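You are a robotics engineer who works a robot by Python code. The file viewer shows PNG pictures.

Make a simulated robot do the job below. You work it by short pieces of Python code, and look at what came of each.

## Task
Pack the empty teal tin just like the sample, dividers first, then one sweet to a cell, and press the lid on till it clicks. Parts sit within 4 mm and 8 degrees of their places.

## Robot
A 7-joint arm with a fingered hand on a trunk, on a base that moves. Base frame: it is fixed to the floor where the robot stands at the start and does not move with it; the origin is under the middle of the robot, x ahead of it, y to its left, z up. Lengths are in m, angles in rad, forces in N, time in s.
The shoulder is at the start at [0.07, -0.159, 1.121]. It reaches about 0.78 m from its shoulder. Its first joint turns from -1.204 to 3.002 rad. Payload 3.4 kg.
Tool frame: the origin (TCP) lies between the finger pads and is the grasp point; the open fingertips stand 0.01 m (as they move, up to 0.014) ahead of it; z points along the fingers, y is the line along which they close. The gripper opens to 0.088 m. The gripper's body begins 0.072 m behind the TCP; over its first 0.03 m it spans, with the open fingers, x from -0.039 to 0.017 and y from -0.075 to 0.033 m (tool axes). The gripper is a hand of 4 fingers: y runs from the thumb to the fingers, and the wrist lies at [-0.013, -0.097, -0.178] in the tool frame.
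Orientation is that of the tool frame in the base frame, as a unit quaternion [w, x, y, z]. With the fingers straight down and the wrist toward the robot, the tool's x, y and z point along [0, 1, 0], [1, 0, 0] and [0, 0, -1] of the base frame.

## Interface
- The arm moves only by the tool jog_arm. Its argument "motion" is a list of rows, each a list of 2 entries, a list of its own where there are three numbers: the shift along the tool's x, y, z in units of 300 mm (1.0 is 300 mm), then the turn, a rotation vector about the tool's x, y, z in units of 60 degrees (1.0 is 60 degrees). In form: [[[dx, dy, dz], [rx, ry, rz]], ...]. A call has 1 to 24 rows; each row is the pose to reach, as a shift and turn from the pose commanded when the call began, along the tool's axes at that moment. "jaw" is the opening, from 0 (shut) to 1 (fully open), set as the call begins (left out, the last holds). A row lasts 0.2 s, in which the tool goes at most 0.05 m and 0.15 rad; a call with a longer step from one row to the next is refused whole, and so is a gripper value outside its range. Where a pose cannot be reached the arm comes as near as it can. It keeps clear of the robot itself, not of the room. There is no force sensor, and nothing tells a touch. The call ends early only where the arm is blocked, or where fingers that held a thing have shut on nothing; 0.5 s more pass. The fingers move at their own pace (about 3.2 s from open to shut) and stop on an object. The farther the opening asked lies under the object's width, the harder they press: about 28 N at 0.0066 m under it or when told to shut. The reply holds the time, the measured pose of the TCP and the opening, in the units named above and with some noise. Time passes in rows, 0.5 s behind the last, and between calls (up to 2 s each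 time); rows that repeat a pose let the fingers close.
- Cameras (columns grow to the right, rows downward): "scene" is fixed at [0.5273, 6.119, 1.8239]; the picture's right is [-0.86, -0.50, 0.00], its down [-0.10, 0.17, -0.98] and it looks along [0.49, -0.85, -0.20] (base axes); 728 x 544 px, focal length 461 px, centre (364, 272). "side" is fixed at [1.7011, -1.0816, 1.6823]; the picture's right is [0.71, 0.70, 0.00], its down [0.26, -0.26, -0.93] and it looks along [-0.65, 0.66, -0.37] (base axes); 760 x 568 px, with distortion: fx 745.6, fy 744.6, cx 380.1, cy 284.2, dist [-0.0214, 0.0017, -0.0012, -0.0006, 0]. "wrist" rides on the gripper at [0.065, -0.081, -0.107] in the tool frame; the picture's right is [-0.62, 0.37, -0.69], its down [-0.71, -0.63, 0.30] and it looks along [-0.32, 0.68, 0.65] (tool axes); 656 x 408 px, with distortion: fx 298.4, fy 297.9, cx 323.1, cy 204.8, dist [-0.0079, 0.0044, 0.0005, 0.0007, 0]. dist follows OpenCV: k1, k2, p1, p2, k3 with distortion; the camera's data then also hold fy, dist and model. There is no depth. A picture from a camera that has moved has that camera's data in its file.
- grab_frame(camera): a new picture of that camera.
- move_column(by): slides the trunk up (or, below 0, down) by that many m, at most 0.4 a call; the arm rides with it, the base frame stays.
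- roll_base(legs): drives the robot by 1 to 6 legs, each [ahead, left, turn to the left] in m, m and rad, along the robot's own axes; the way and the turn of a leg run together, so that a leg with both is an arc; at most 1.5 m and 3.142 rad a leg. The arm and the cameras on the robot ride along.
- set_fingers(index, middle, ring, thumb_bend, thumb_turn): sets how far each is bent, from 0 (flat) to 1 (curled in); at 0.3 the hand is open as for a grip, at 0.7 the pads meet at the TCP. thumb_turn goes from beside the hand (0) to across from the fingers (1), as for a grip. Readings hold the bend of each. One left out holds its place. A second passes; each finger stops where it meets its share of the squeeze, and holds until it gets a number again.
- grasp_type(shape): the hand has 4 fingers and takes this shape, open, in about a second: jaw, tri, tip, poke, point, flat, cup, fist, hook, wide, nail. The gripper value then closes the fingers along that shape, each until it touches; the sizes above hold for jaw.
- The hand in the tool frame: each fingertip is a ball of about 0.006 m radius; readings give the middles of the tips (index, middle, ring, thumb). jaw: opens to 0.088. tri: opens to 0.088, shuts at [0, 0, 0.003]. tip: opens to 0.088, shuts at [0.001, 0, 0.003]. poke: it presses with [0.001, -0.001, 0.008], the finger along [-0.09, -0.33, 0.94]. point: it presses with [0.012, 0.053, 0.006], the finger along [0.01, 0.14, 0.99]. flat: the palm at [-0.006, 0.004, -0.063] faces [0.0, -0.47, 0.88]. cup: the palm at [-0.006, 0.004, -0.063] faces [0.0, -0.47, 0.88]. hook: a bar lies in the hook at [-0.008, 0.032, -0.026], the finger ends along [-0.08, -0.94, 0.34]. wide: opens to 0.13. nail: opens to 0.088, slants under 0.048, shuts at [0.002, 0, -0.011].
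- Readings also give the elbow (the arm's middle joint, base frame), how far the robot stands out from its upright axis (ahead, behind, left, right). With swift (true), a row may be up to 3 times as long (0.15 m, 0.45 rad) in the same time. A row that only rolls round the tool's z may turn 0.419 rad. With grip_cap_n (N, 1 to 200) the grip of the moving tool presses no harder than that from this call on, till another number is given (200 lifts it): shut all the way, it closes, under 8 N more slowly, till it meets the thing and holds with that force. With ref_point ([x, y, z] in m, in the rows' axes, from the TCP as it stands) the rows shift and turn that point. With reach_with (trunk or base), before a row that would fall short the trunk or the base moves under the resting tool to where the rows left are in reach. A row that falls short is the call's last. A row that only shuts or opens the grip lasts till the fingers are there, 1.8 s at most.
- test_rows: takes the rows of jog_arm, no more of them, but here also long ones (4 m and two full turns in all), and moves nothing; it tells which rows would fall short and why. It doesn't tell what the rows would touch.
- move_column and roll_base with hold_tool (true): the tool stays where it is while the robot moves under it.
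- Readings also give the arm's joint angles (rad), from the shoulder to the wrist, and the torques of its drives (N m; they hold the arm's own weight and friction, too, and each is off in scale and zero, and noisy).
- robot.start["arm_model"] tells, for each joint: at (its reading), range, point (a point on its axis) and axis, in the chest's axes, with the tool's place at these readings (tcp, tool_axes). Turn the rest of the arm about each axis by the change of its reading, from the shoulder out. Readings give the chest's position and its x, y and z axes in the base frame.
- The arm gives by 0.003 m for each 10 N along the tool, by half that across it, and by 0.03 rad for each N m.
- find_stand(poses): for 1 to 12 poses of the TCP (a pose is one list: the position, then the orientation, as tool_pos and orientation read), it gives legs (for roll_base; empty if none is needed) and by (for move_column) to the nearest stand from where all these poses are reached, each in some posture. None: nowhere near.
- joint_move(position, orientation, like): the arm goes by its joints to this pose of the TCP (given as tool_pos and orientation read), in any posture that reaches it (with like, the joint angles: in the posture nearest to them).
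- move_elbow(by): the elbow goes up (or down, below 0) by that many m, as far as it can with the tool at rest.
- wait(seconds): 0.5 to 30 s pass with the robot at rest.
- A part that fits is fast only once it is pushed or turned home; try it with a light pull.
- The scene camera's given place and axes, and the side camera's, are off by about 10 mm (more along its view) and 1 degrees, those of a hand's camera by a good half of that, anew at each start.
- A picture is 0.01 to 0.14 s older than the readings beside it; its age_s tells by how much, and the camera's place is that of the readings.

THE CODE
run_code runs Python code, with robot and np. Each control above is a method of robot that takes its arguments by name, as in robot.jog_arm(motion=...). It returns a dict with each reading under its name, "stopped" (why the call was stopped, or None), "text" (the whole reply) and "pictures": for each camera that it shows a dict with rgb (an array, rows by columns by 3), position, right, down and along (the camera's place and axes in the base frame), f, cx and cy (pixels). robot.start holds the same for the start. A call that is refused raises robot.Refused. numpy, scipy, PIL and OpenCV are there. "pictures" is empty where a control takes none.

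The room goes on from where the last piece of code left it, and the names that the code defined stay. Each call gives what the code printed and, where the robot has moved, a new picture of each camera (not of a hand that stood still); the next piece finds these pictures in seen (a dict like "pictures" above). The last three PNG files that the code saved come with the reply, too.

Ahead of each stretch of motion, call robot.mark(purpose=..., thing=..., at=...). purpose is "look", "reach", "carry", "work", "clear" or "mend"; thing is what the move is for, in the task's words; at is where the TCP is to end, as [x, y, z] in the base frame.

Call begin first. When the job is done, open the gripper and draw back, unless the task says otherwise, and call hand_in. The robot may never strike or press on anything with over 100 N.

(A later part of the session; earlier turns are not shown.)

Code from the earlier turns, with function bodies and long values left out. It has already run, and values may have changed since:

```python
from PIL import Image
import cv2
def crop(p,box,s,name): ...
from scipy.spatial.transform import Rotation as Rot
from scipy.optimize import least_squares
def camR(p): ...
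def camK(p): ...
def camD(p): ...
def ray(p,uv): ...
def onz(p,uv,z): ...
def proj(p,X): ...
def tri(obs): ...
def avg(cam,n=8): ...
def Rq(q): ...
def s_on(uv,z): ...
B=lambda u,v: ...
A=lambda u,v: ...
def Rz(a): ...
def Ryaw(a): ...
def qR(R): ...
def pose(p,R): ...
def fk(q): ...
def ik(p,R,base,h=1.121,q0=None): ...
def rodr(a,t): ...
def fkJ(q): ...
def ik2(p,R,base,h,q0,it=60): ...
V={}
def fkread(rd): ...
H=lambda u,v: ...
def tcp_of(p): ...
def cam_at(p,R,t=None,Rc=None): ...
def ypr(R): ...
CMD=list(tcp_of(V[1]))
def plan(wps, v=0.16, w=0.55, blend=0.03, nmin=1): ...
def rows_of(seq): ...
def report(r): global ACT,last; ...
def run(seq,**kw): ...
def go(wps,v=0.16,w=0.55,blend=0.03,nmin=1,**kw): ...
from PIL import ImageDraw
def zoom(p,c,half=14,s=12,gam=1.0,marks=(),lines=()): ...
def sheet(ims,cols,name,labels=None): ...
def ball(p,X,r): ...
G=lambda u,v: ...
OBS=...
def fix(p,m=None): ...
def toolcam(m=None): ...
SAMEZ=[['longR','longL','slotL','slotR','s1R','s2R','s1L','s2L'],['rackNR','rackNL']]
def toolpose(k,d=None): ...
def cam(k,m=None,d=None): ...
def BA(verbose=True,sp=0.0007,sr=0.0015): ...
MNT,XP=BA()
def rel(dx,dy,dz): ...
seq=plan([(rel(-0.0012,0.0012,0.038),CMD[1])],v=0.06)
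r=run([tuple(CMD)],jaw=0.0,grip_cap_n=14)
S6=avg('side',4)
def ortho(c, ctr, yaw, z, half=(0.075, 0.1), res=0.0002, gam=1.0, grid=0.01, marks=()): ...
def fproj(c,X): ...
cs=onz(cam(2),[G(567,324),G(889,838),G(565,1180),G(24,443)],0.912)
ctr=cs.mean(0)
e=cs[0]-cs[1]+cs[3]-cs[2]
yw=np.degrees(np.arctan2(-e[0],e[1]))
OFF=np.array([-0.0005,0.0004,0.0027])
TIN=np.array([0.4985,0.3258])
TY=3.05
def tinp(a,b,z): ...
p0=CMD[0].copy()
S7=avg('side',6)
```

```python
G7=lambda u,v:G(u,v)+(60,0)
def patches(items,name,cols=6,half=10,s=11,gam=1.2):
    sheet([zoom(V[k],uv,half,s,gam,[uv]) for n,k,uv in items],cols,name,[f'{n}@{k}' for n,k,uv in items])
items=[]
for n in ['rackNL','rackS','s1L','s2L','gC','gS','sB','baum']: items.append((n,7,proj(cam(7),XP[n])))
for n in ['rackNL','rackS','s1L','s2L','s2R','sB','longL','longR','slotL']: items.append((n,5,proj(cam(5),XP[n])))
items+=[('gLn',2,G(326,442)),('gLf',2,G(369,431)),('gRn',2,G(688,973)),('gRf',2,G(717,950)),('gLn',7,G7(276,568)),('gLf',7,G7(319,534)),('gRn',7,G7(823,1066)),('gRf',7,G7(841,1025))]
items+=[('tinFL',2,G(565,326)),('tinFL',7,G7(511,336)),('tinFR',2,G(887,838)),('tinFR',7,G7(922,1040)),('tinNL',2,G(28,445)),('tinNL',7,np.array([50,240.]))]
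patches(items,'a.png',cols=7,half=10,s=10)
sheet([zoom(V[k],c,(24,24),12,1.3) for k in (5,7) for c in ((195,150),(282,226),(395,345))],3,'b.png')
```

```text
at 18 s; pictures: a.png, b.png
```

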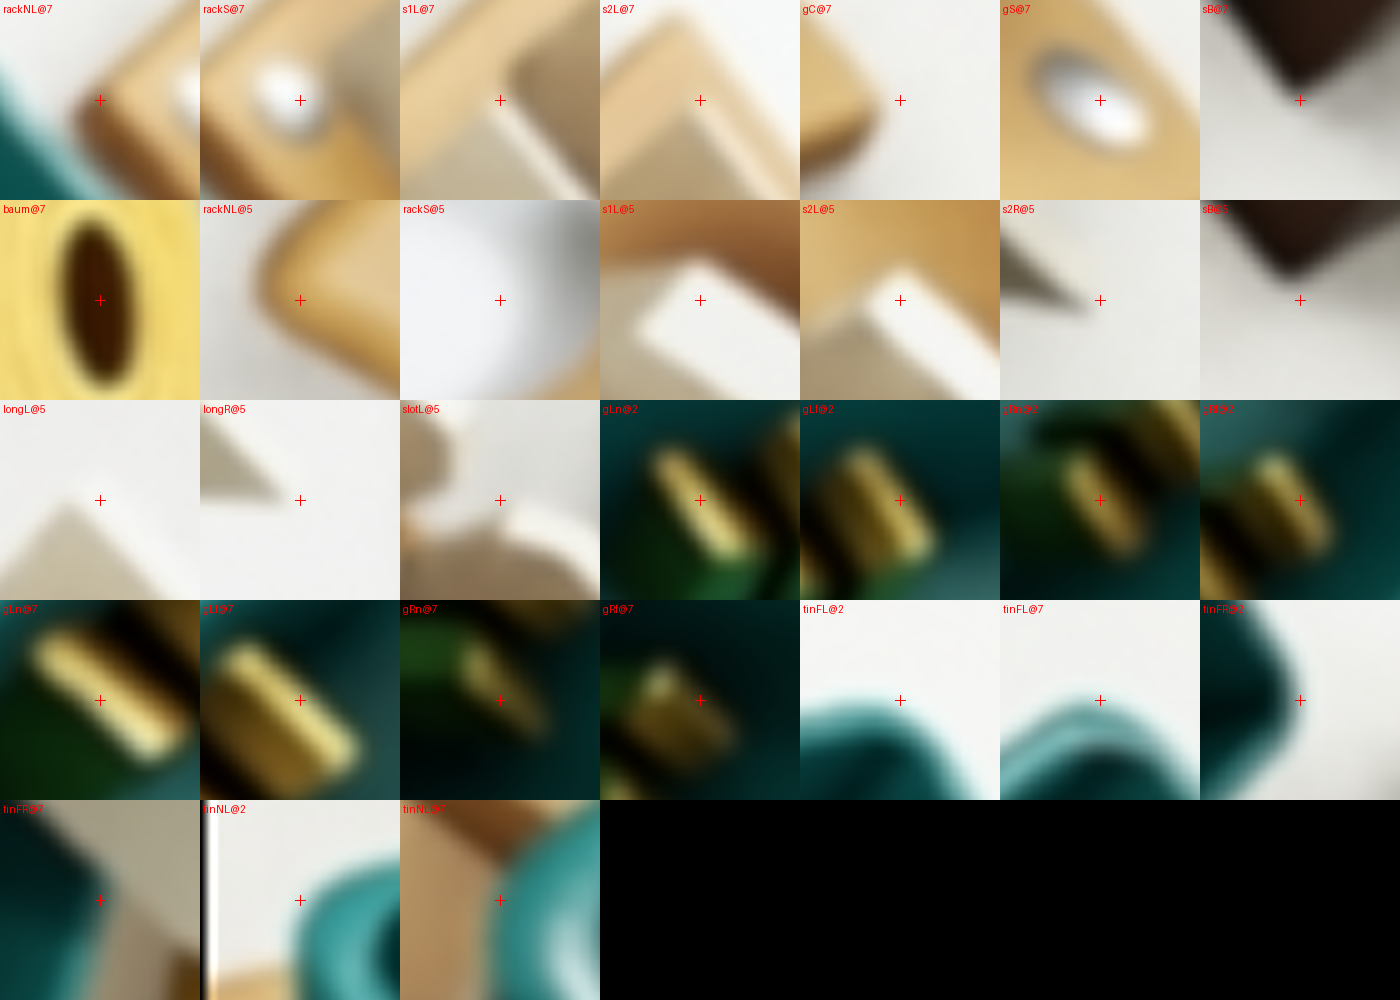

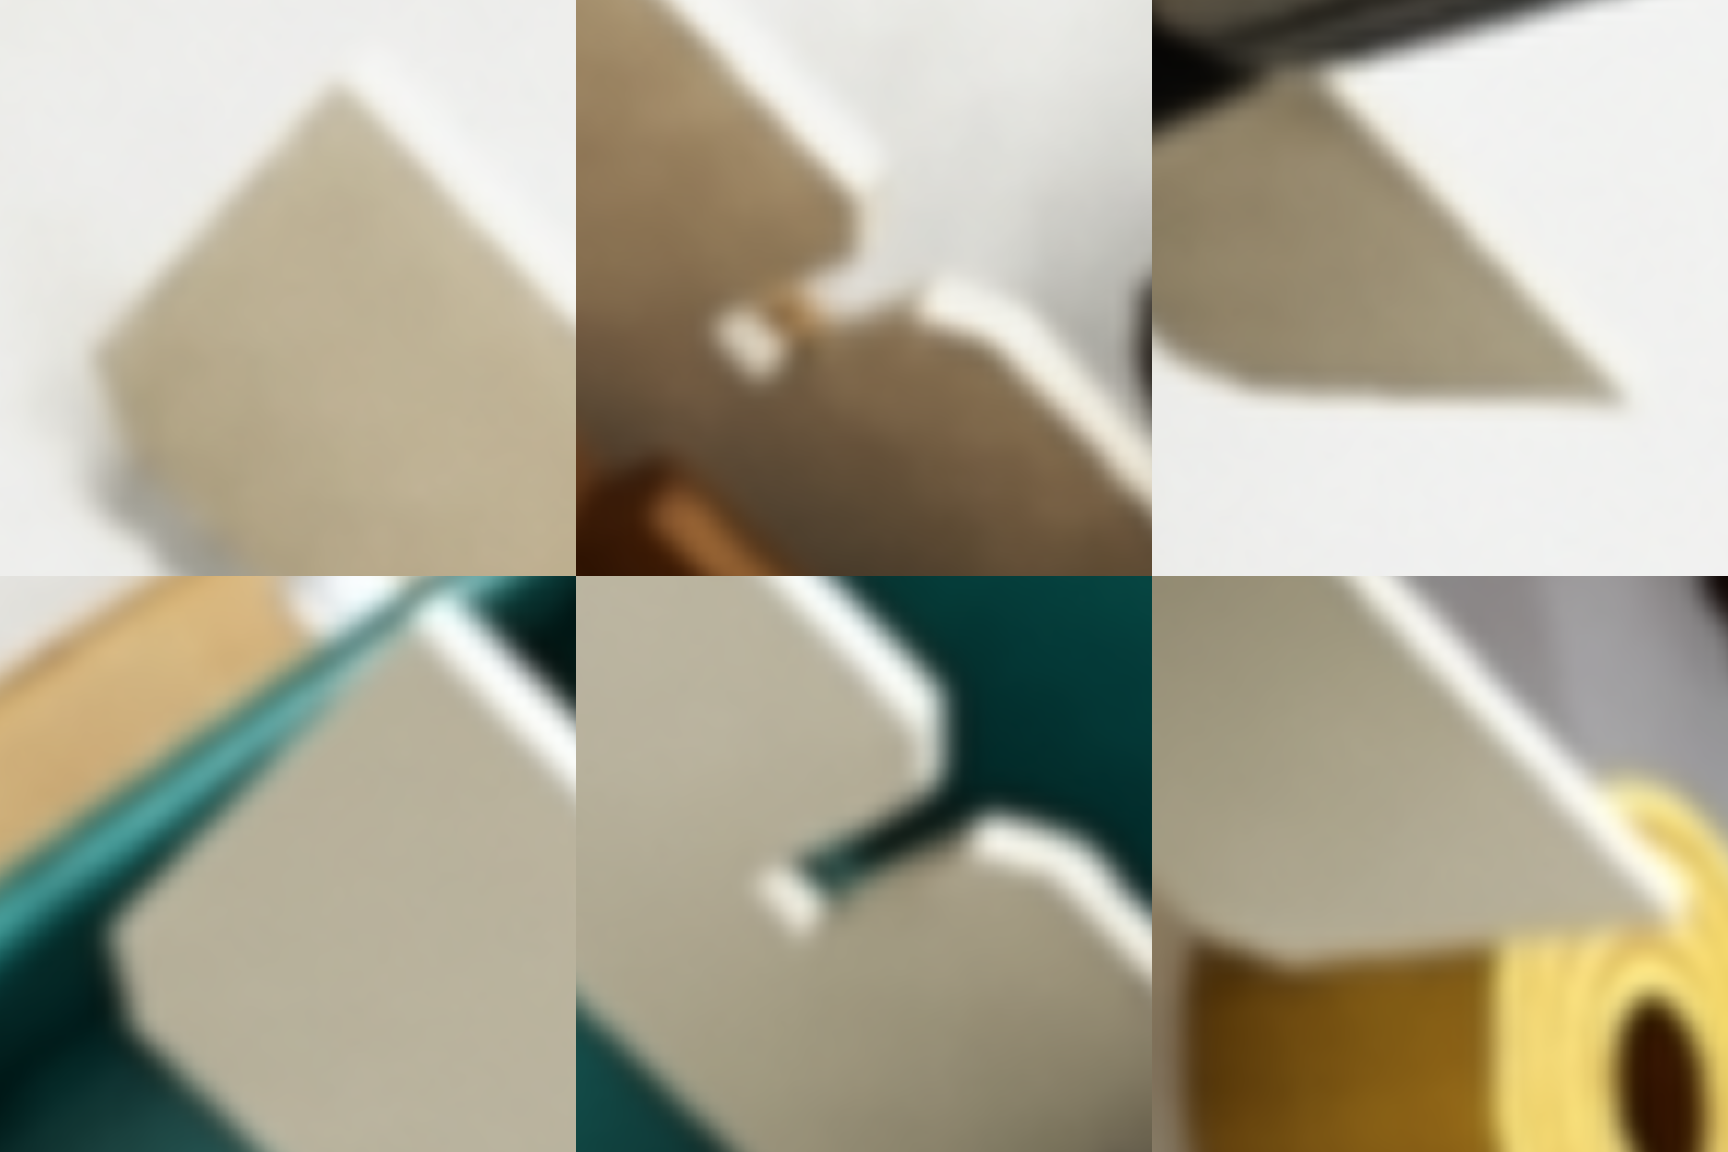

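```python
cor={('rackNL',7):(-.8,0),('rackS',7):(-.8,.1),('s1L',7):(-.7,.5),('s2L',7):(-.3,0),('gC',7):(-1,.3),('gS',7):(-1,.2),('sB',7):(-.3,.6),('baum',7):(-.1,.4),
('rackNL',5):(-3.8,-1.3),('s1L',5):(-3.6,-.7),('s2L',5):(-2,-1.5),('s2R',5):(0,1.1),('sB',5):(-1.2,-1),('longL',5):(-1.4,-1.7),('longR',5):(-.3,.2),
('gLn',2):(-.3,.3),('gLf',2):(-.7,0),('gRn',2):(.1,.5),('gRf',2):(-.4,0),('gLn',7):(0,0),('gLf',7):(-.6,.3),('gRn',7):(.3,-.2),('gRf',7):(-.6,.3)}
for n,k,uv in items:
    if (n,k) in cor: OBS.setdefault(n,{})[k]=uv+cor[(n,k)]
SAMEZ.append(['gLn','gLf','gRn','gRf'])
MNT,XP=BA()
from scipy.ndimage import map_coordinates
def edge_pts(img,c,A,Bp,n=None,rng=3.0,sign=0,trim=2.5,ch=None):
    a,b=fproj(c,np.array([A,Bp]));L=np.linalg.norm(b-a)
    if L<2*trim+1: return np.zeros((0,2))
    n=n or max(2,int((L-2*trim)/2));ts=np.linspace(0,1,200);uv=fproj(c,np.array(A)+ts[:,None]*(np.array(Bp)-A));s=np.linalg.norm(uv-a,axis=1)
    ss=np.linspace(trim,L-trim,n);uv=np.c_[np.interp(ss,s,uv[:,0]),np.interp(ss,s,uv[:,1])]
    t=(b-a)/L;nr=np.array([-t[1],t[0]]);o=np.arange(-rng-1,rng+1.01,0.1);out=[]
    for p in uv:
        if not(4<p[0]<img.shape[1]-5 and 4<p[1]<img.shape[0]-5):continue
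        q=p+o[:,None,None]*nr+np.array([-1,0,1])[None,:,None]*t
        pr=np.stack([map_coordinates(img[...,k],[q[...,1],q[...,0]],order=1).mean(1) for k in range(3)],1)
        g=pr[20:]-pr[:-20];oo=o[10:-10]
        m=np.linalg.norm(g,axis=1) if sign==0 else sign*(g@(np.ones(3) if ch is None else np.array(ch)))
        i=np.argmax(m)
        if i in(0,len(m)-1) or m[i]<8:continue
        lo=i;hi=i
        while lo>0 and m[lo-1]>0.7*m[i]:lo-=1
        while hi<len(m)-1 and m[hi+1]>0.7*m[i]:hi+=1
        w=m[lo:hi+1]-0.7*m[i];out.append(p+nr*(oo[lo:hi+1]@w/w.sum()))
    return np.array(out).reshape(-1,2)
def line_res(c,A,Bp,pts):
    if len(pts)==0:return np.zeros(0)
    n=np.cross(np.array(A)-c['position'],np.array(Bp)-c['position'])@camR(c);n/=np.linalg.norm(n[:2])
    x=cv2.undistortPoints(pts.reshape(-1,1,2),camK(c),camD(c)).reshape(-1,2)
    return (x@n[:2]+n[2])*c['f']
# divider model: local x along, y thickness (near face at -t/2), z down from the top
def div_segs(L,Hh,t=0.002,ch=0.004,long=True):
    y=-t/2;h=L/2
    S=[((h,y,0),(0.036,y,0),1),((h,y,0),(h,y,Hh-ch),0),((h-ch,y,Hh),(0.012,y,Hh),0),((-h,y,0),(-h,y,Hh-ch),0),((-0.03,y,Hh),(-h+ch,y,Hh),0),((-0.056,y,0),(-h,y,0),1)]
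    return S
def fit_div(img,c,x0,segf,free,prior=None,it=3):
    x=np.array(x0,float)
    def segs(x):
        R=Rot.from_rotvec(x[3:6]).as_matrix();return [(R@a+x[:3],R@b+x[:3],s) for a,b,s in segf(x[6],x[7])]
    for k in range(it):
        E=[edge_pts(img,c,a,b,rng=(5,2.5,2)[k],sign=-s) for a,b,s in segs(x)]
        def f(z):
            y=x.copy();y[free]=z;return np.concatenate([line_res(c,a,b,e)/0.15/np.sqrt(max(len(e),1)/3) for (a,b,s),e in zip(segs(y),E)]+([prior(y)] if prior else []))
        s=least_squares(f,x[free],loss='soft_l1',x_scale=0.001);x[free]=s.x
    print('res',[(len(e),round(float(np.mean(line_res(c,a,b,e))),2),round(float(np.std(line_res(c,a,b,e))),2)) for (a,b,_),e in zip(segs(x),E) if len(e)],'sd',np.sqrt(np.diag(np.linalg.pinv(s.jac.T@s.jac))))
    return x,np.concatenate(E),[fproj(c,np.linspace(a,b,10)) for a,b,_ in segs(x)]
tc=toolcam();LL=np.linalg.norm(XP['longL']-XP['longR']);print('L',LL)
t,R=toolpose(5);m5=R.T@((XP['longL']+XP['longR'])/2-t);print('mid in tool 5',m5)
pts5=np.array([(199.3,132.5),(178.8,155.75),(411,354.75),(379.2,353.7),(272.5,230.75)]);pts7=np.array([(205.3,129),(179.8,155.3),(414.2,350.1),(382.5,353.6),(275.8,229),(181.7,163.7)])
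def mdl(x,sh):
    h=LL/2;M=np.array([(h,-.001,0),(h,-.001,sh[0]),(-h,-.001,0),(-h,-.001,sh[0]),(sh[1],0,sh[2]),(h-(sh[3]-sh[0]),-.001,sh[3])]);return M@Rot.from_rotvec(x[3:6]).as_matrix().T+x[:3]
def f(z):
    return np.r_[(fproj(tc,mdl(z[:6],z[12:]))[:5]-pts5).ravel()/.3,(fproj(tc,mdl(z[6:12],z[12:]))-pts7).ravel()/.3,z[3]/0.01]
s=least_squares(f,np.r_[m5,0,0,0,m5,0,0,0,0.024,0.0277,0.014,0.028],x_scale=0.001);print(s.x[:6],s.x[6:12],s.x[12:],s.fun.round(1))
x7,E,Ls=fit_div(V[7]['rgbf'],tc,np.r_[s.x[6:12],LL,0.028],div_segs,[0,1,2,3,4,5,7]);print(x7)
zoom(V[7],(295,240),(130,125),4.5,1,E,Ls).save('a.png')
```

```text
mount [ 0.0001 -0.002  -0.0034  0.0067  0.0058 -0.0056] sd [0.0007 0.0012 0.0011 0.0026 0.0024 0.0025] cost 28.941077447297232 102
1 [-0.3  0.5  0.2  0.6  0.   1. ]
2 [-0.3 -1.1 -0.5 -0.8 -0.5 -0.4]
3 [ 0.1  0.1  0.4  0.3 -0.2  0.6]
4 [-0.1  0.8  0.  -0.   0.7 -2.2]
5 [ 0.3 -0.5 -0.4  0.2 -0.   0.8]
6 [-0.  0. -0.  0.  0. -0.]
7 [ 0.4  0.   0.3  0.1  0.2 -0.1]
rackNR [0.612  0.2732 0.8662] [[0.0, 0.5], [-0.1, -0.4]]
rackNL [0.6052 0.391  0.8661] [[0.3, 0.1], [0.8, -0.4], [-0.2, -0.2], [0.1, 0.2], [-0.0, 0.3]]
rackS [0.6127 0.3844 0.87  ] [[0.0, -0.0], [-0.0, -0.2], [-0.0, 0.0], [0.1, 0.2]]
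longR [0.6981 0.2554 0.8947] [[0.0, -0.1], [-0.1, -0.0], [-0.0, 0.1], [0.1, -0.0]]
longL [0.6894 0.4185 0.8948] [[-0.1, 0.1], [-0.1, 0.1], [0.1, -0.1], [-0.0, -0.0]]
slotL [0.6909 0.3652 0.8947] [[-0.4, -0.5], [0.8, -0.2], [-0.1, 0.4]]
slotR [0.6943 0.3099 0.8947] [[0.0, -0.5], [0.3, 0.0], [-0.0, 0.2]]
s1R [0.6255 0.2803 0.8947] [[0.0, -0.3], [0.0, 0.2]]
s2R [0.6604 0.2815 0.8949] [[-0.2, 0.3], [0.0, 0.3], [0.1, 0.2], [-0.3, -0.3]]
s1L [0.619  0.3862 0.8947] [[-0.2, -0.3], [-0.5, 0.7], [0.1, -0.2], [0.1, -0.2], [0.0, -0.1]]
s2L [0.6551 0.3884 0.8948] [[-0.2, -0.1], [0.0, 0.3], [-0.0, -0.3], [-0.2, 0.2], [0.0, 0.1]]
gC [0.6134 0.488  0.8689] [[0.3, 0.3], [-0.2, -0.3], [0.0, 0.0]]
gS [0.6034 0.4966 0.8699] [[-0.0, -0.1], [0.0, -0.0], [0.0, 0.0]]
sB [0.7551 0.4412 0.8618] [[-0.0, -0.0], [-0.1, -0.2], [-0.1, 0.3], [-0.2, -0.3], [0.3, 0.0]]
sW [0.7718 0.4665 0.9269] [[0.1, 0.0], [-0.0, -0.0]]
sG [0.822  0.4705 0.9524] [[-0.4, -0.2], [0.3, 0.1]]
sFR [0.841  0.4436 0.9759] [[0.7, 0.2], [-0.5, -0.2]]
baum [0.5453 0.1603 0.8924] [[0.0, -0.1], [0.1, -0.0], [-0.1, 0.2]]
gLn [0.4891 0.4036 0.8927] [[-0.1, 0.2], [0.1, -0.2]]
gLf [0.499  0.4043 0.8928] [[0.0, 0.1], [-0.1, -0.1]]
gRn [0.4979 0.2477 0.8927] [[-0.2, 0.1], [0.1, -0.1]]
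gRf [0.5076 0.248  0.8927] [[0.0, -0.1], [0.0, 0.1]]
L 0.16329390460422186
mid in tool 5 [-0.0022 -0.0001 -0.0051]
[-0.0025  0.0002 -0.0048  0.0027  0.0065 -0.0054] [-0.0028  0.0029 -0.0063  0.1298  0.0061 -0.0119] [0.0225 0.0274 0.0128 0.0256] [ 0.2  0.8 -0.4 -0.7 -0.4 -0.   0.5  0.2  0.1 -0.4 -0.3  0.1 -0.2 -0.1  1.1 -0.5 -1.3  0.3 -0.1  0.3  0.6 -0.2  0.3]
res [(51, -0.01, 0.06), (13, 0.07, 0.47), (63, 0.0, 0.07), (12, 0.0, 0.08), (30, -0.01, 0.16), (15, 0.01, 0.04)] sd [0.0002 0.0003 0.0003 0.0109 0.0047 0.004  0.0004]
[-0.0027  0.0032 -0.0057  0.1215 -0.0018 -0.0056  0.1633  0.0257]
at 18 s; pictures: a.png
```

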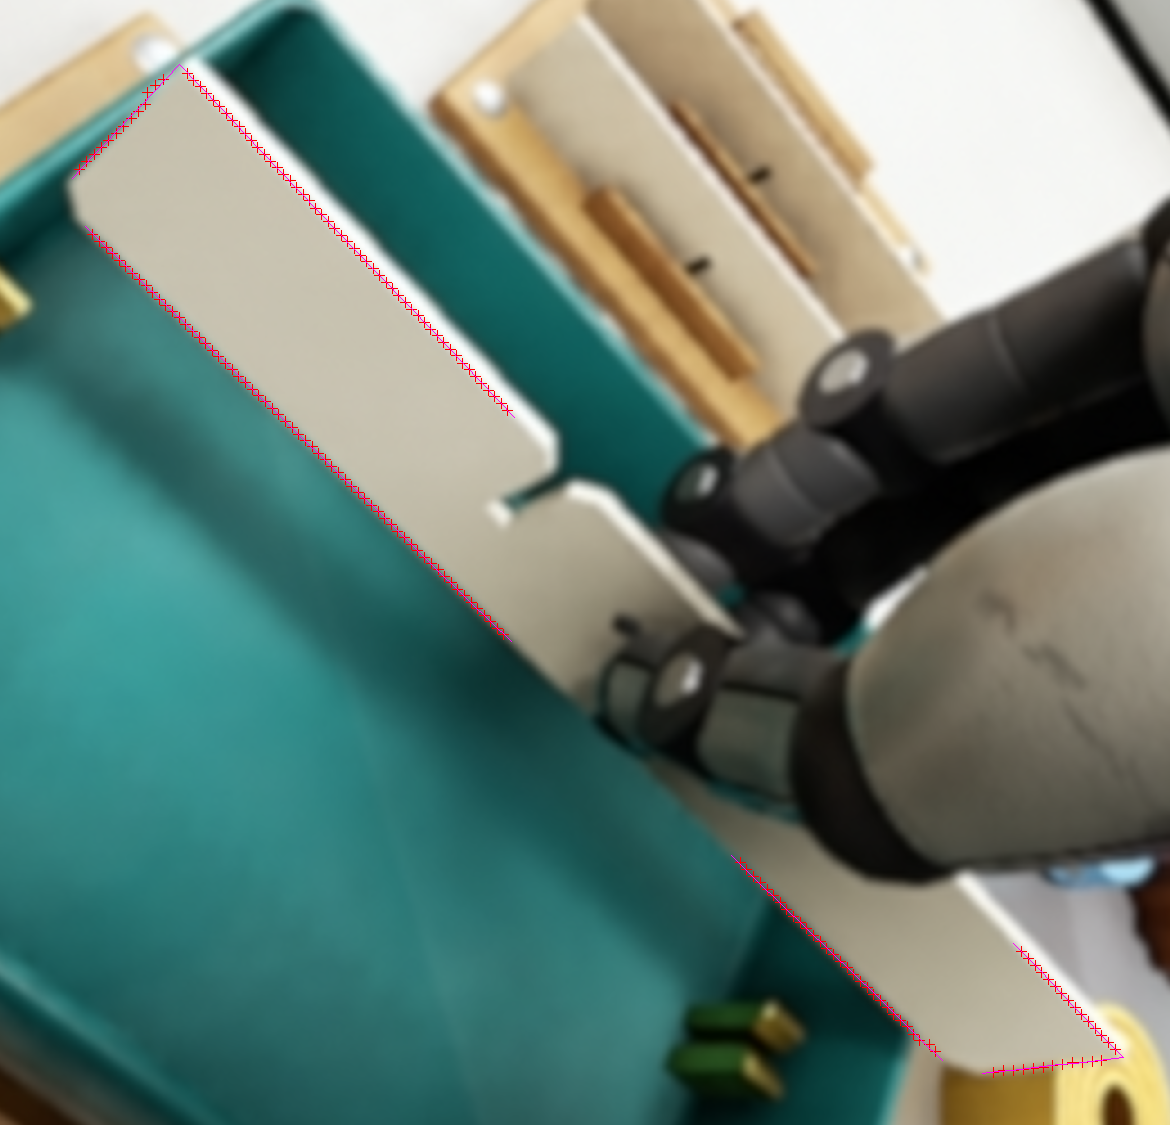

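```python
TIN=np.array([0.4984,0.3259]);TY=3.15
def want(k,pd,Rd):
    # command that puts the true tool at (pd,Rd), by the offset seen in view k
    t,R=toolpose(k);c0,c1=CMDAT[k]
    return pd-(t-c0),(c1@R.T)@Rd
CMDAT={7:(CMD[0].copy(),CMD[1].copy())}
def tool_for(x,top,yaw):
    Rd=Ryaw(yaw)@Rot.from_rotvec(x[3:6]).as_matrix().T
    return np.array(top)-Rd@x[:3],Rd
xd=np.array([-0.00275,0.0030,-0.006,0.125,0.002,-0.008]);HD=0.0257
w1=want(7,*tool_for(xd,tinp(0,0,0.917+HD),TY));w2=want(7,*tool_for(xd,tinp(0,0,0.896+HD),TY));print(w1[0],ypr(w1[1]),CMD[0])
go([w1,w2],v=0.03,w=0.25,blend=0.003)
def snap(n=6):
    k=max(V)+1;V[k]=avg('wrist',n);CMDAT[k]=(CMD[0].copy(),CMD[1].copy());print('view',k);return k
k=snap();S8=avg('side',4)
crop(V[k],(60,0,500,408),3,'a.png');crop(S8,(370,250,480,340),9,'b.png')
```

```text
[0.4962 0.3287 0.9338] [ 2.6153 -7.1572  0.1758] [0.4989 0.3264 0.9413]
stopped None | act [0.4956 0.3306 0.9145] [ 2.89 -7.21  0.31] | act-cmd mm [-0.6  1.9  1.6] | w 0.0 bend [0.7, 0.7, 1.0, 0.7, 1.0]
  q [2.098, 0.489, 0.881, 2.164, 0.916, 1.19, -1.115] tau [10.19, -1.12, 4.38, -2.49, -0.38, 0.29, 0.07] chest [0.0202, 0.2669, 1.1197] 
  tips [[0.0061, 0.0039, 0.0031], [-0.0082, 0.005, 0.0025], [-0.0213, -0.0041, -0.0546], [-0.002, -0.0051, 0.0017]]
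view 8
at 20 s; pictures: scene, wrist, side, a.png, b.png
```

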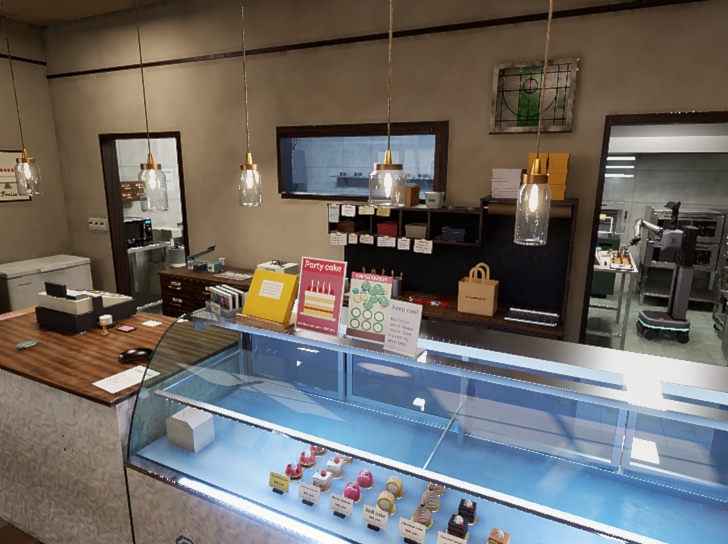

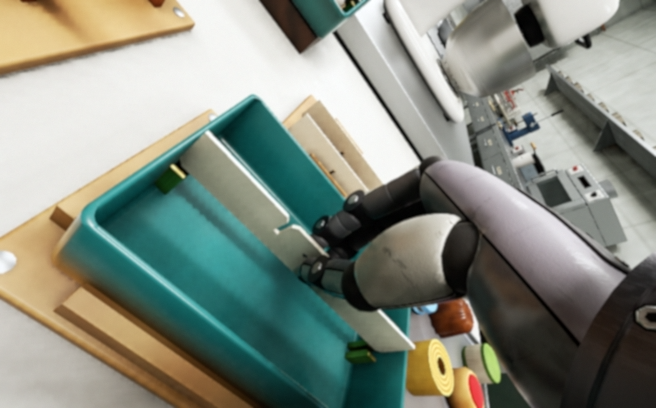

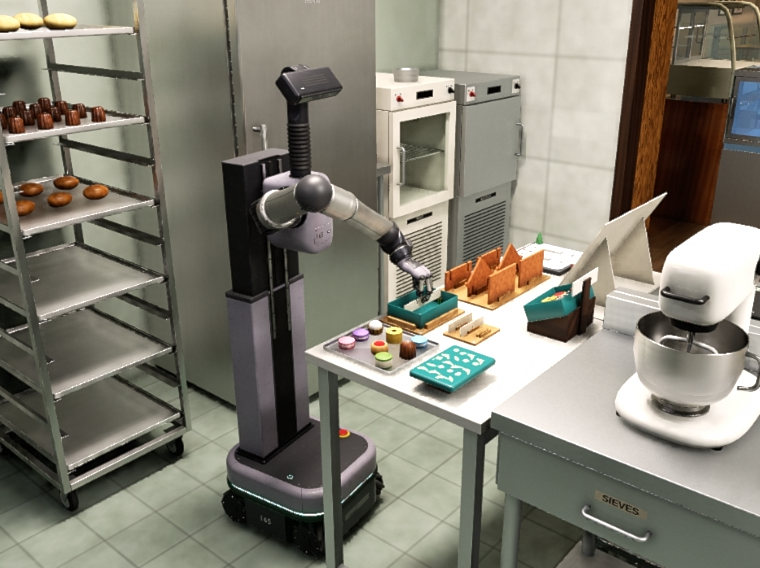

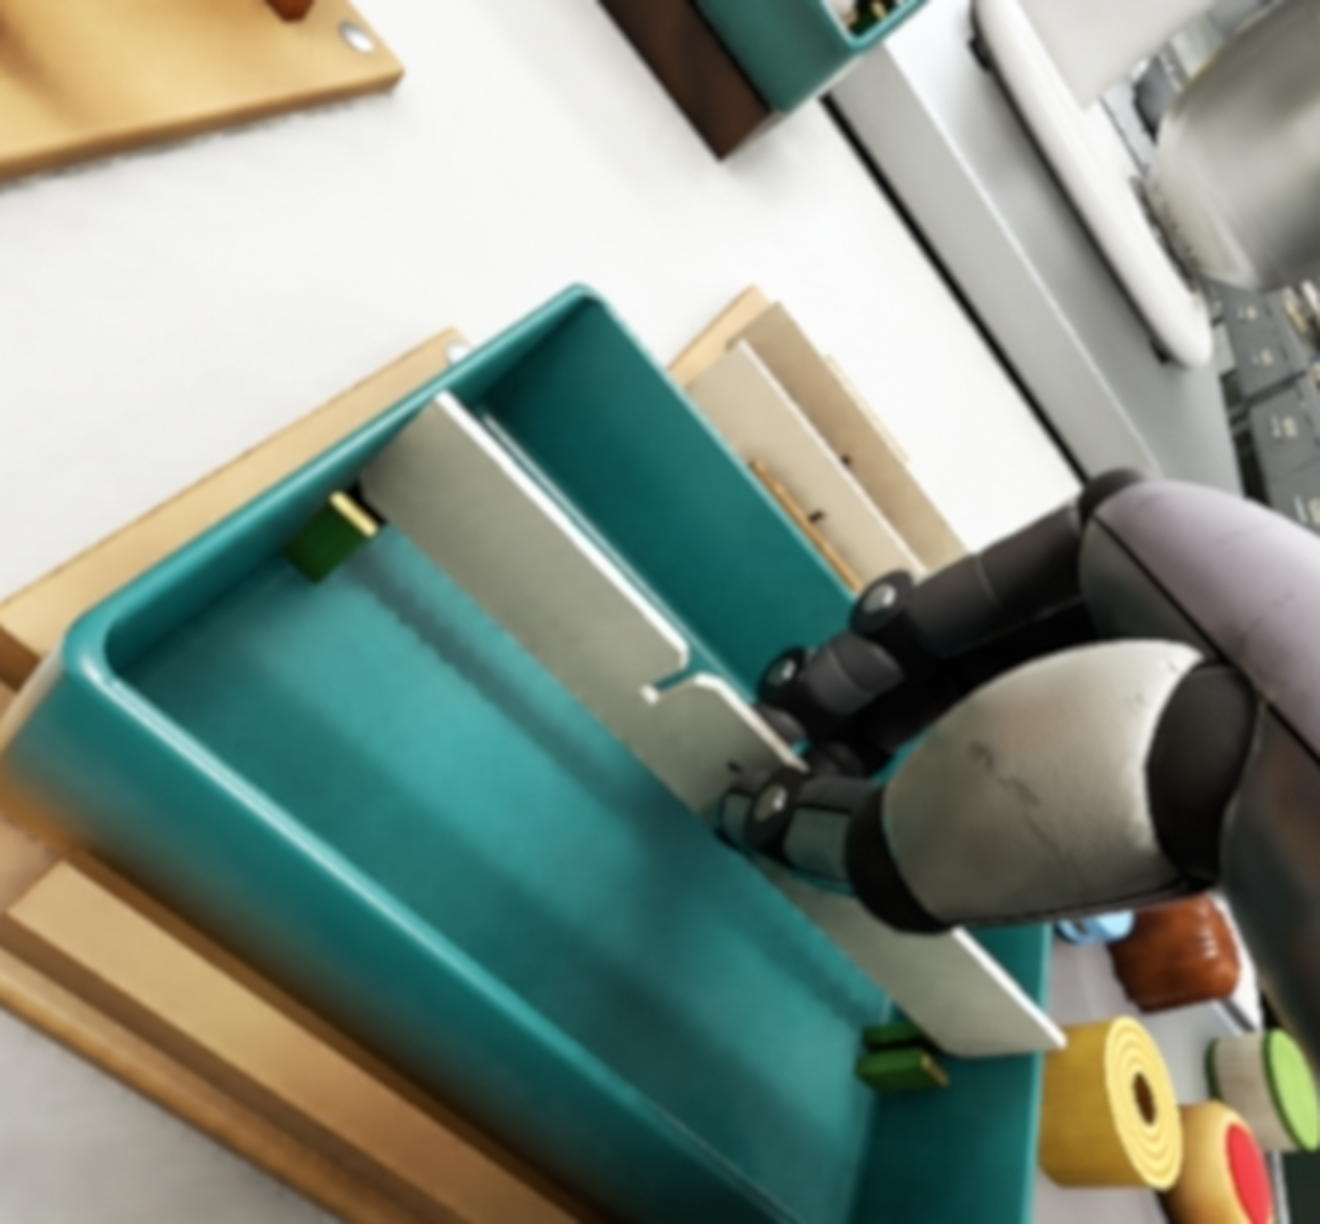

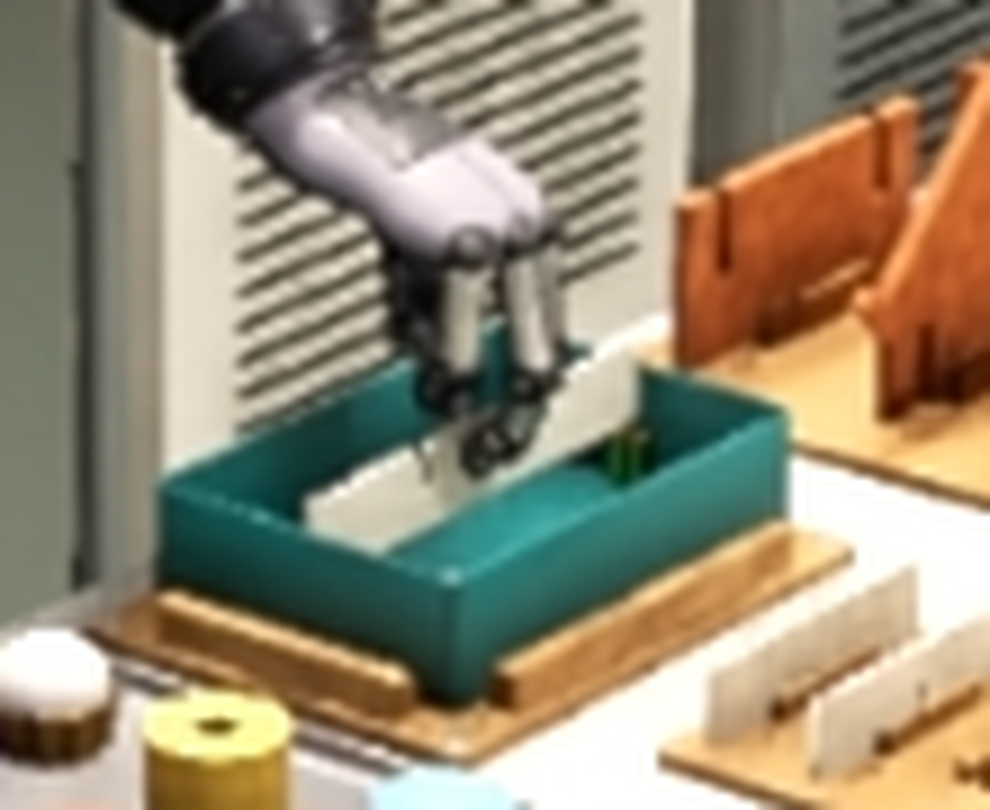

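```python
for n,uv in {'gLn':G7(355,514),'gRn':G7(935,1071),'gS':G7(356,38),'sB':G7(722,161),'baum':G7(1144,1103),'s1L':G7(744,340),'gC':G7(405,73)}.items():
    print(n,(proj(cam(8),XP[n])-uv).round(1));OBS[n][8]=uv
MNT,XP=BA(False)
patches([(n,8,proj(cam(8),XP[n])) for n in OBS if 8 in OBS[n]],'a.png',cols=7,s=10)
tc=toolcam()
x8,E,Ls=fit_div(V[8]['rgbf'],tc,x7,div_segs,[0,1,2,3,4,5]);print(x8)
def to_tin(X): return (np.array(X)-np.r_[TIN,0])@Rz(TY)
def div_world(k,x):
    t,R=toolpose(k);Rd=Rot.from_rotvec(x[3:6]).as_matrix();h=x[6]/2
    return (np.array([(h,0,0),(-h,0,0),(h,0,x[7]),(-h,0,x[7])])@Rd.T+x[:3])@R.T+t
print(to_tin(div_world(8,x8)));print(to_tin([XP[n] for n in('gLn','gLf','gRn','gRf')]))
zoom(V[8],(295,240),(130,125),4.5,1,E,Ls).save('b.png')
```

```text
gLn [1.2 3. ]
gRn [1.3 2.4]
gS [0.9 1. ]
sB [-0.3  2. ]
baum [0.8 0.7]
s1L [-0.7  1.5]
gC [1.6 0. ]
mount [ 0.0001 -0.0018 -0.0032  0.0065  0.0056 -0.0051] sd [0.0007 0.0011 0.0011 0.0026 0.0022 0.0024] cost 41.63532533198173 116
1 [-0.4  0.6  0.3  0.9  0.1  1.2]
2 [-0.2 -0.8 -0.6 -1.  -0.7 -0.5]
3 [ 0.2  0.2  0.3  0.3 -0.2  0.3]
4 [-0.   0.9  0.1  0.   0.7 -2.1]
5 [ 0.3 -0.4 -0.2  0.5 -0.2  0.9]
6 [-0. -0.  0. -0. -0.  0.]
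7 [ 0.5  0.4  0.1 -0.5 -0.2 -0.4]
8 [-0.4 -0.9 -0.   0.2  0.7  0.3]
res [(53, 0.02, 0.11), (9, 0.11, 0.97), (64, -0.02, 0.18), (13, 0.02, 0.22), (29, -0.0, 0.22), (14, -0.0, 0.13)] sd [0.0001 0.0003 0.0004 0.0038 0.0048 0.0038]
[-0.0024  0.0019 -0.0067  0.0993  0.0136 -0.0272  0.1633  0.0257]
[[-0.0038  0.0831  0.9222]
 [ 0.0001 -0.0801  0.9205]
 [-0.0031  0.0834  0.8965]
 [ 0.0007 -0.0798  0.8948]]
[[-0.0045  0.0784  0.8924]
 [ 0.0053  0.0784  0.8924]
 [-0.0043 -0.0778  0.8924]
 [ 0.0053 -0.0782  0.8924]]
at 20 s; pictures: a.png, b.png
```

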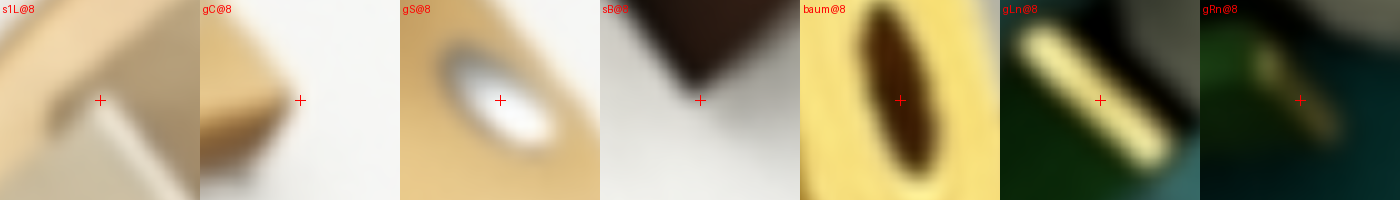

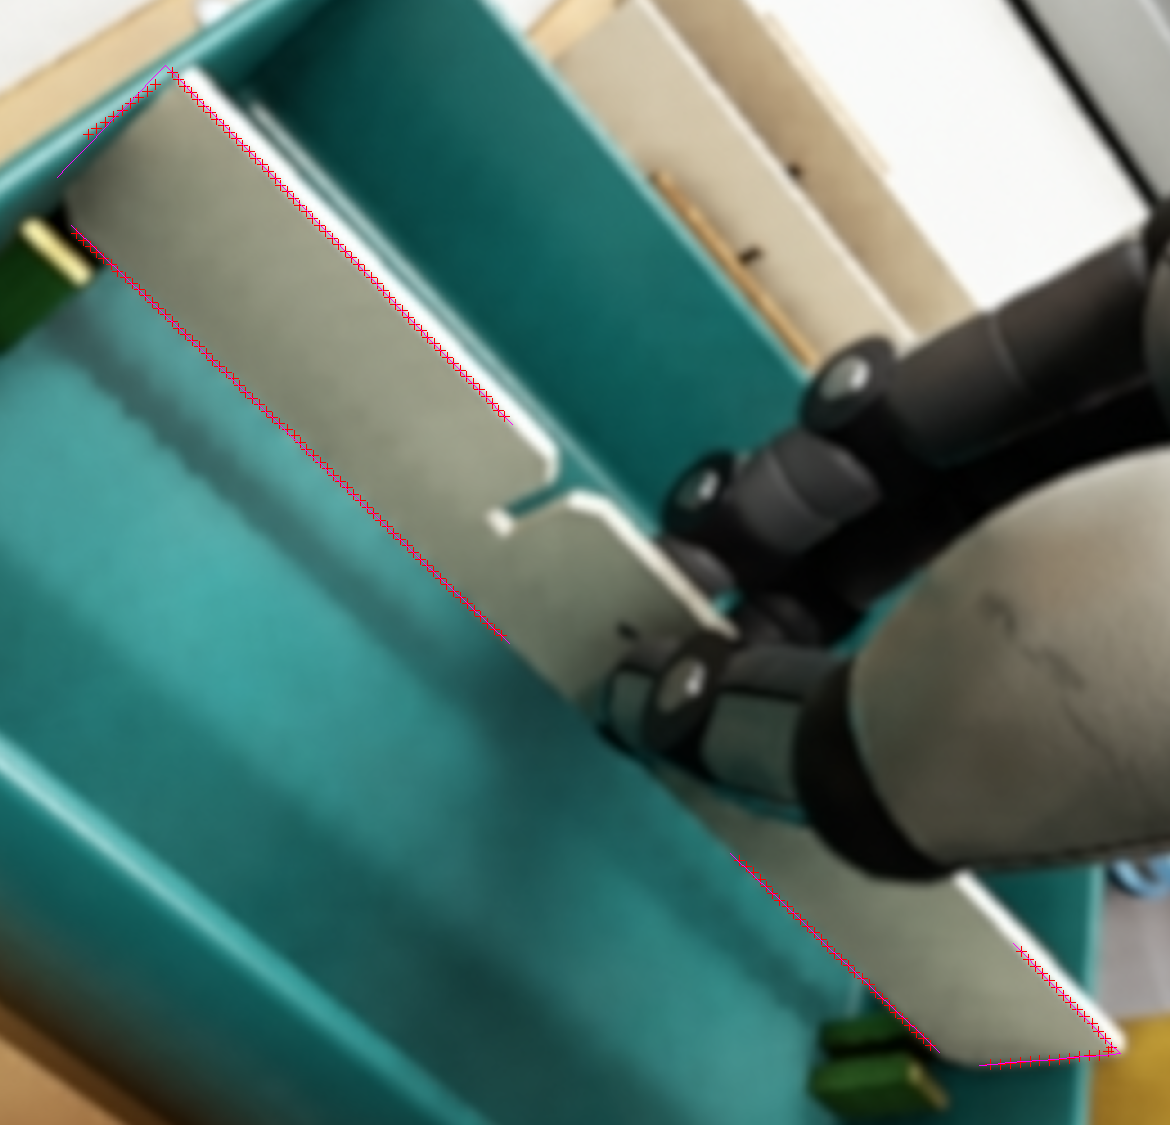

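```python
def beige(img):
    g=img[...,0]*1.0-0.6*img[...,2]; return np.stack([g*2.5]*3,-1)
def fit_div2(img,c,x0,segl,free,pts=(),prior=None,it=3,rngs=(4,2.5,2)):
    x=np.array(x0,float);bi=beige(img)
    def tr(x,a): return np.array(a)@Rot.from_rotvec(x[3:6]).as_matrix().T+x[:3]
    def segs(x): return [(tr(x,a),tr(x,b),s) for a,b,s in segl(x[6],x[7])]
    for k in range(it):
        E=[edge_pts(bi if s=='b' else img,c,a,b,rng=rngs[k],sign=0 if s=='b' else -s) for a,b,s in segs(x)]
        def f(z):
            y=x.copy();y[free]=z;return np.concatenate([line_res(c,a,b,e)/0.2/np.sqrt(max(len(e),1)/(2+len(e)/15)) for (a,b,s),e in zip(segs(y),E)]+[(fproj(c,tr(y,a))-uv)/0.3 for a,uv in pts]+([prior(y)] if prior else []))
        s=least_squares(f,x[free],loss='soft_l1',x_scale=0.001);x[free]=s.x
    print('res',[(len(e),round(float(np.mean(line_res(c,a,b,e))),2),round(float(np.std(line_res(c,a,b,e))),2)) for (a,b,_),e in zip(segs(x),E) if len(e)],[(fproj(c,tr(x,a))-uv).round(1) for a,uv in pts],'sd',np.sqrt(np.diag(np.linalg.pinv(s.jac.T@s.jac))))
    return x,np.concatenate(E),[fproj(c,np.linspace(a,b,10)) for a,b,_ in segs(x)]
def lsegs(L,Hh):
    S=div_segs(L,Hh);S[1]=(S[1][0],S[1][1],'b');return S
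Z=lambda u,v:np.array((165+u/4.5,115+v/4.5))
x7b,_,_=fit_div2(V[7]['rgbf'],tc,x7,lsegs,[0,1,2,3,4,5],[((0.0274,0,0.0128),pts7[4])]);print(x7b)
x8,E,Ls=fit_div2(V[8]['rgbf'],tc,x7,lsegs,[0,1,2,3,4,5],[((0.0274,0,0.0128),Z(500,522))]);print(x8)
print(to_tin(div_world(8,x8)));print(to_tin(div_world(8,x7b)))
zoom(V[8],(295,240),(130,125),4.5,1,E,Ls).save('b.png')
```

```text
res [(51, 0.03, 0.06), (14, 0.03, 0.24), (63, -0.03, 0.06), (12, 0.0, 0.1), (30, 0.05, 0.16), (14, -0.04, 0.04)] [array([-0.1, -0. ])] sd [0.0001 0.0002 0.0002 0.0031 0.0028 0.0023]
[-0.0029  0.003  -0.006   0.1173  0.0037 -0.0098  0.1633  0.0257]
res [(52, 0.03, 0.11), (14, 0.0, 0.25), (64, -0.04, 0.17), (13, 0.03, 0.21), (29, 0.05, 0.23), (14, -0.06, 0.13)] [array([-0. , -0.1])] sd [0.0001 0.0002 0.0002 0.0032 0.0029 0.0022]
[-0.0036  0.0024 -0.0061  0.1022  0.0175 -0.0303  0.1633  0.0257]
[[-0.0035  0.0819  0.922 ]
 [ 0.0009 -0.0813  0.9197]
 [-0.0029  0.0823  0.8963]
 [ 0.0015 -0.0809  0.894 ]]
[[-0.0011  0.0827  0.921 ]
 [-0.0002 -0.0806  0.9206]
 [-0.0009  0.0827  0.8953]
 [-0.     -0.0806  0.8949]]
at 20 s; pictures: b.png
```

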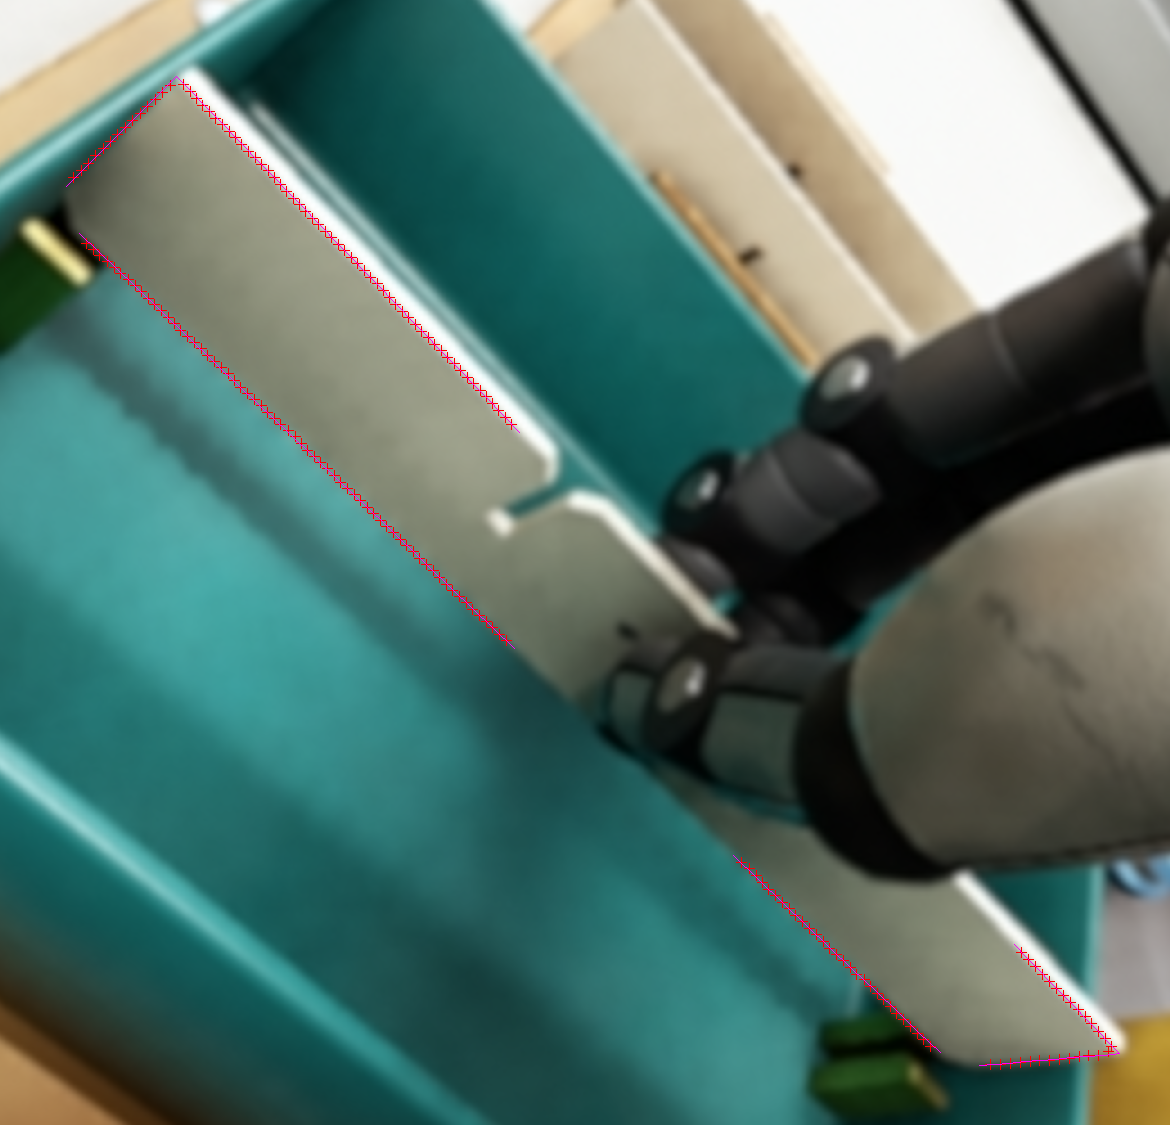

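```python
TIN=np.mean([XP[n][:2] for n in('gLn','gLf','gRn','gRf')],0);print(TIN)
d=Rz(TY)@np.array([0.001,-0.0006,0]);Rn=Rz(-1.2)@CMD[1];p0=CMD[0].copy()
go([(p0+d,Rn),(p0+d-(0,0,0.012),Rn)],v=0.015,w=0.06,blend=0.001)
k=snap();S9=avg('side',4)
crop(V[k],(60,0,500,408),3,'a.png');crop(S9,(370,250,480,340),9,'b.png')
```

```text
[0.4988 0.3261]
stopped None | act [0.4974 0.3286 0.904 ] [ 1.28 -7.02  0.11] | act-cmd mm [0.1 0.4 3.1] | w 0.0 bend [0.7, 0.7, 1.0, 0.7, 1.0]
  q [2.068, 0.471, 0.871, 2.143, 0.899, 1.197, -1.079] tau [10.85, -0.59, 4.39, -2.12, -0.41, 0.24, 0.0] chest [0.02, 0.2667, 1.1197] 
  tips [[0.0061, 0.0039, 0.0031], [-0.0082, 0.005, 0.0025], [-0.0213, -0.0041, -0.0546], [-0.002, -0.0051, 0.0017]]
view 9
at 23 s; pictures: scene, wrist, side, a.png, b.png
```

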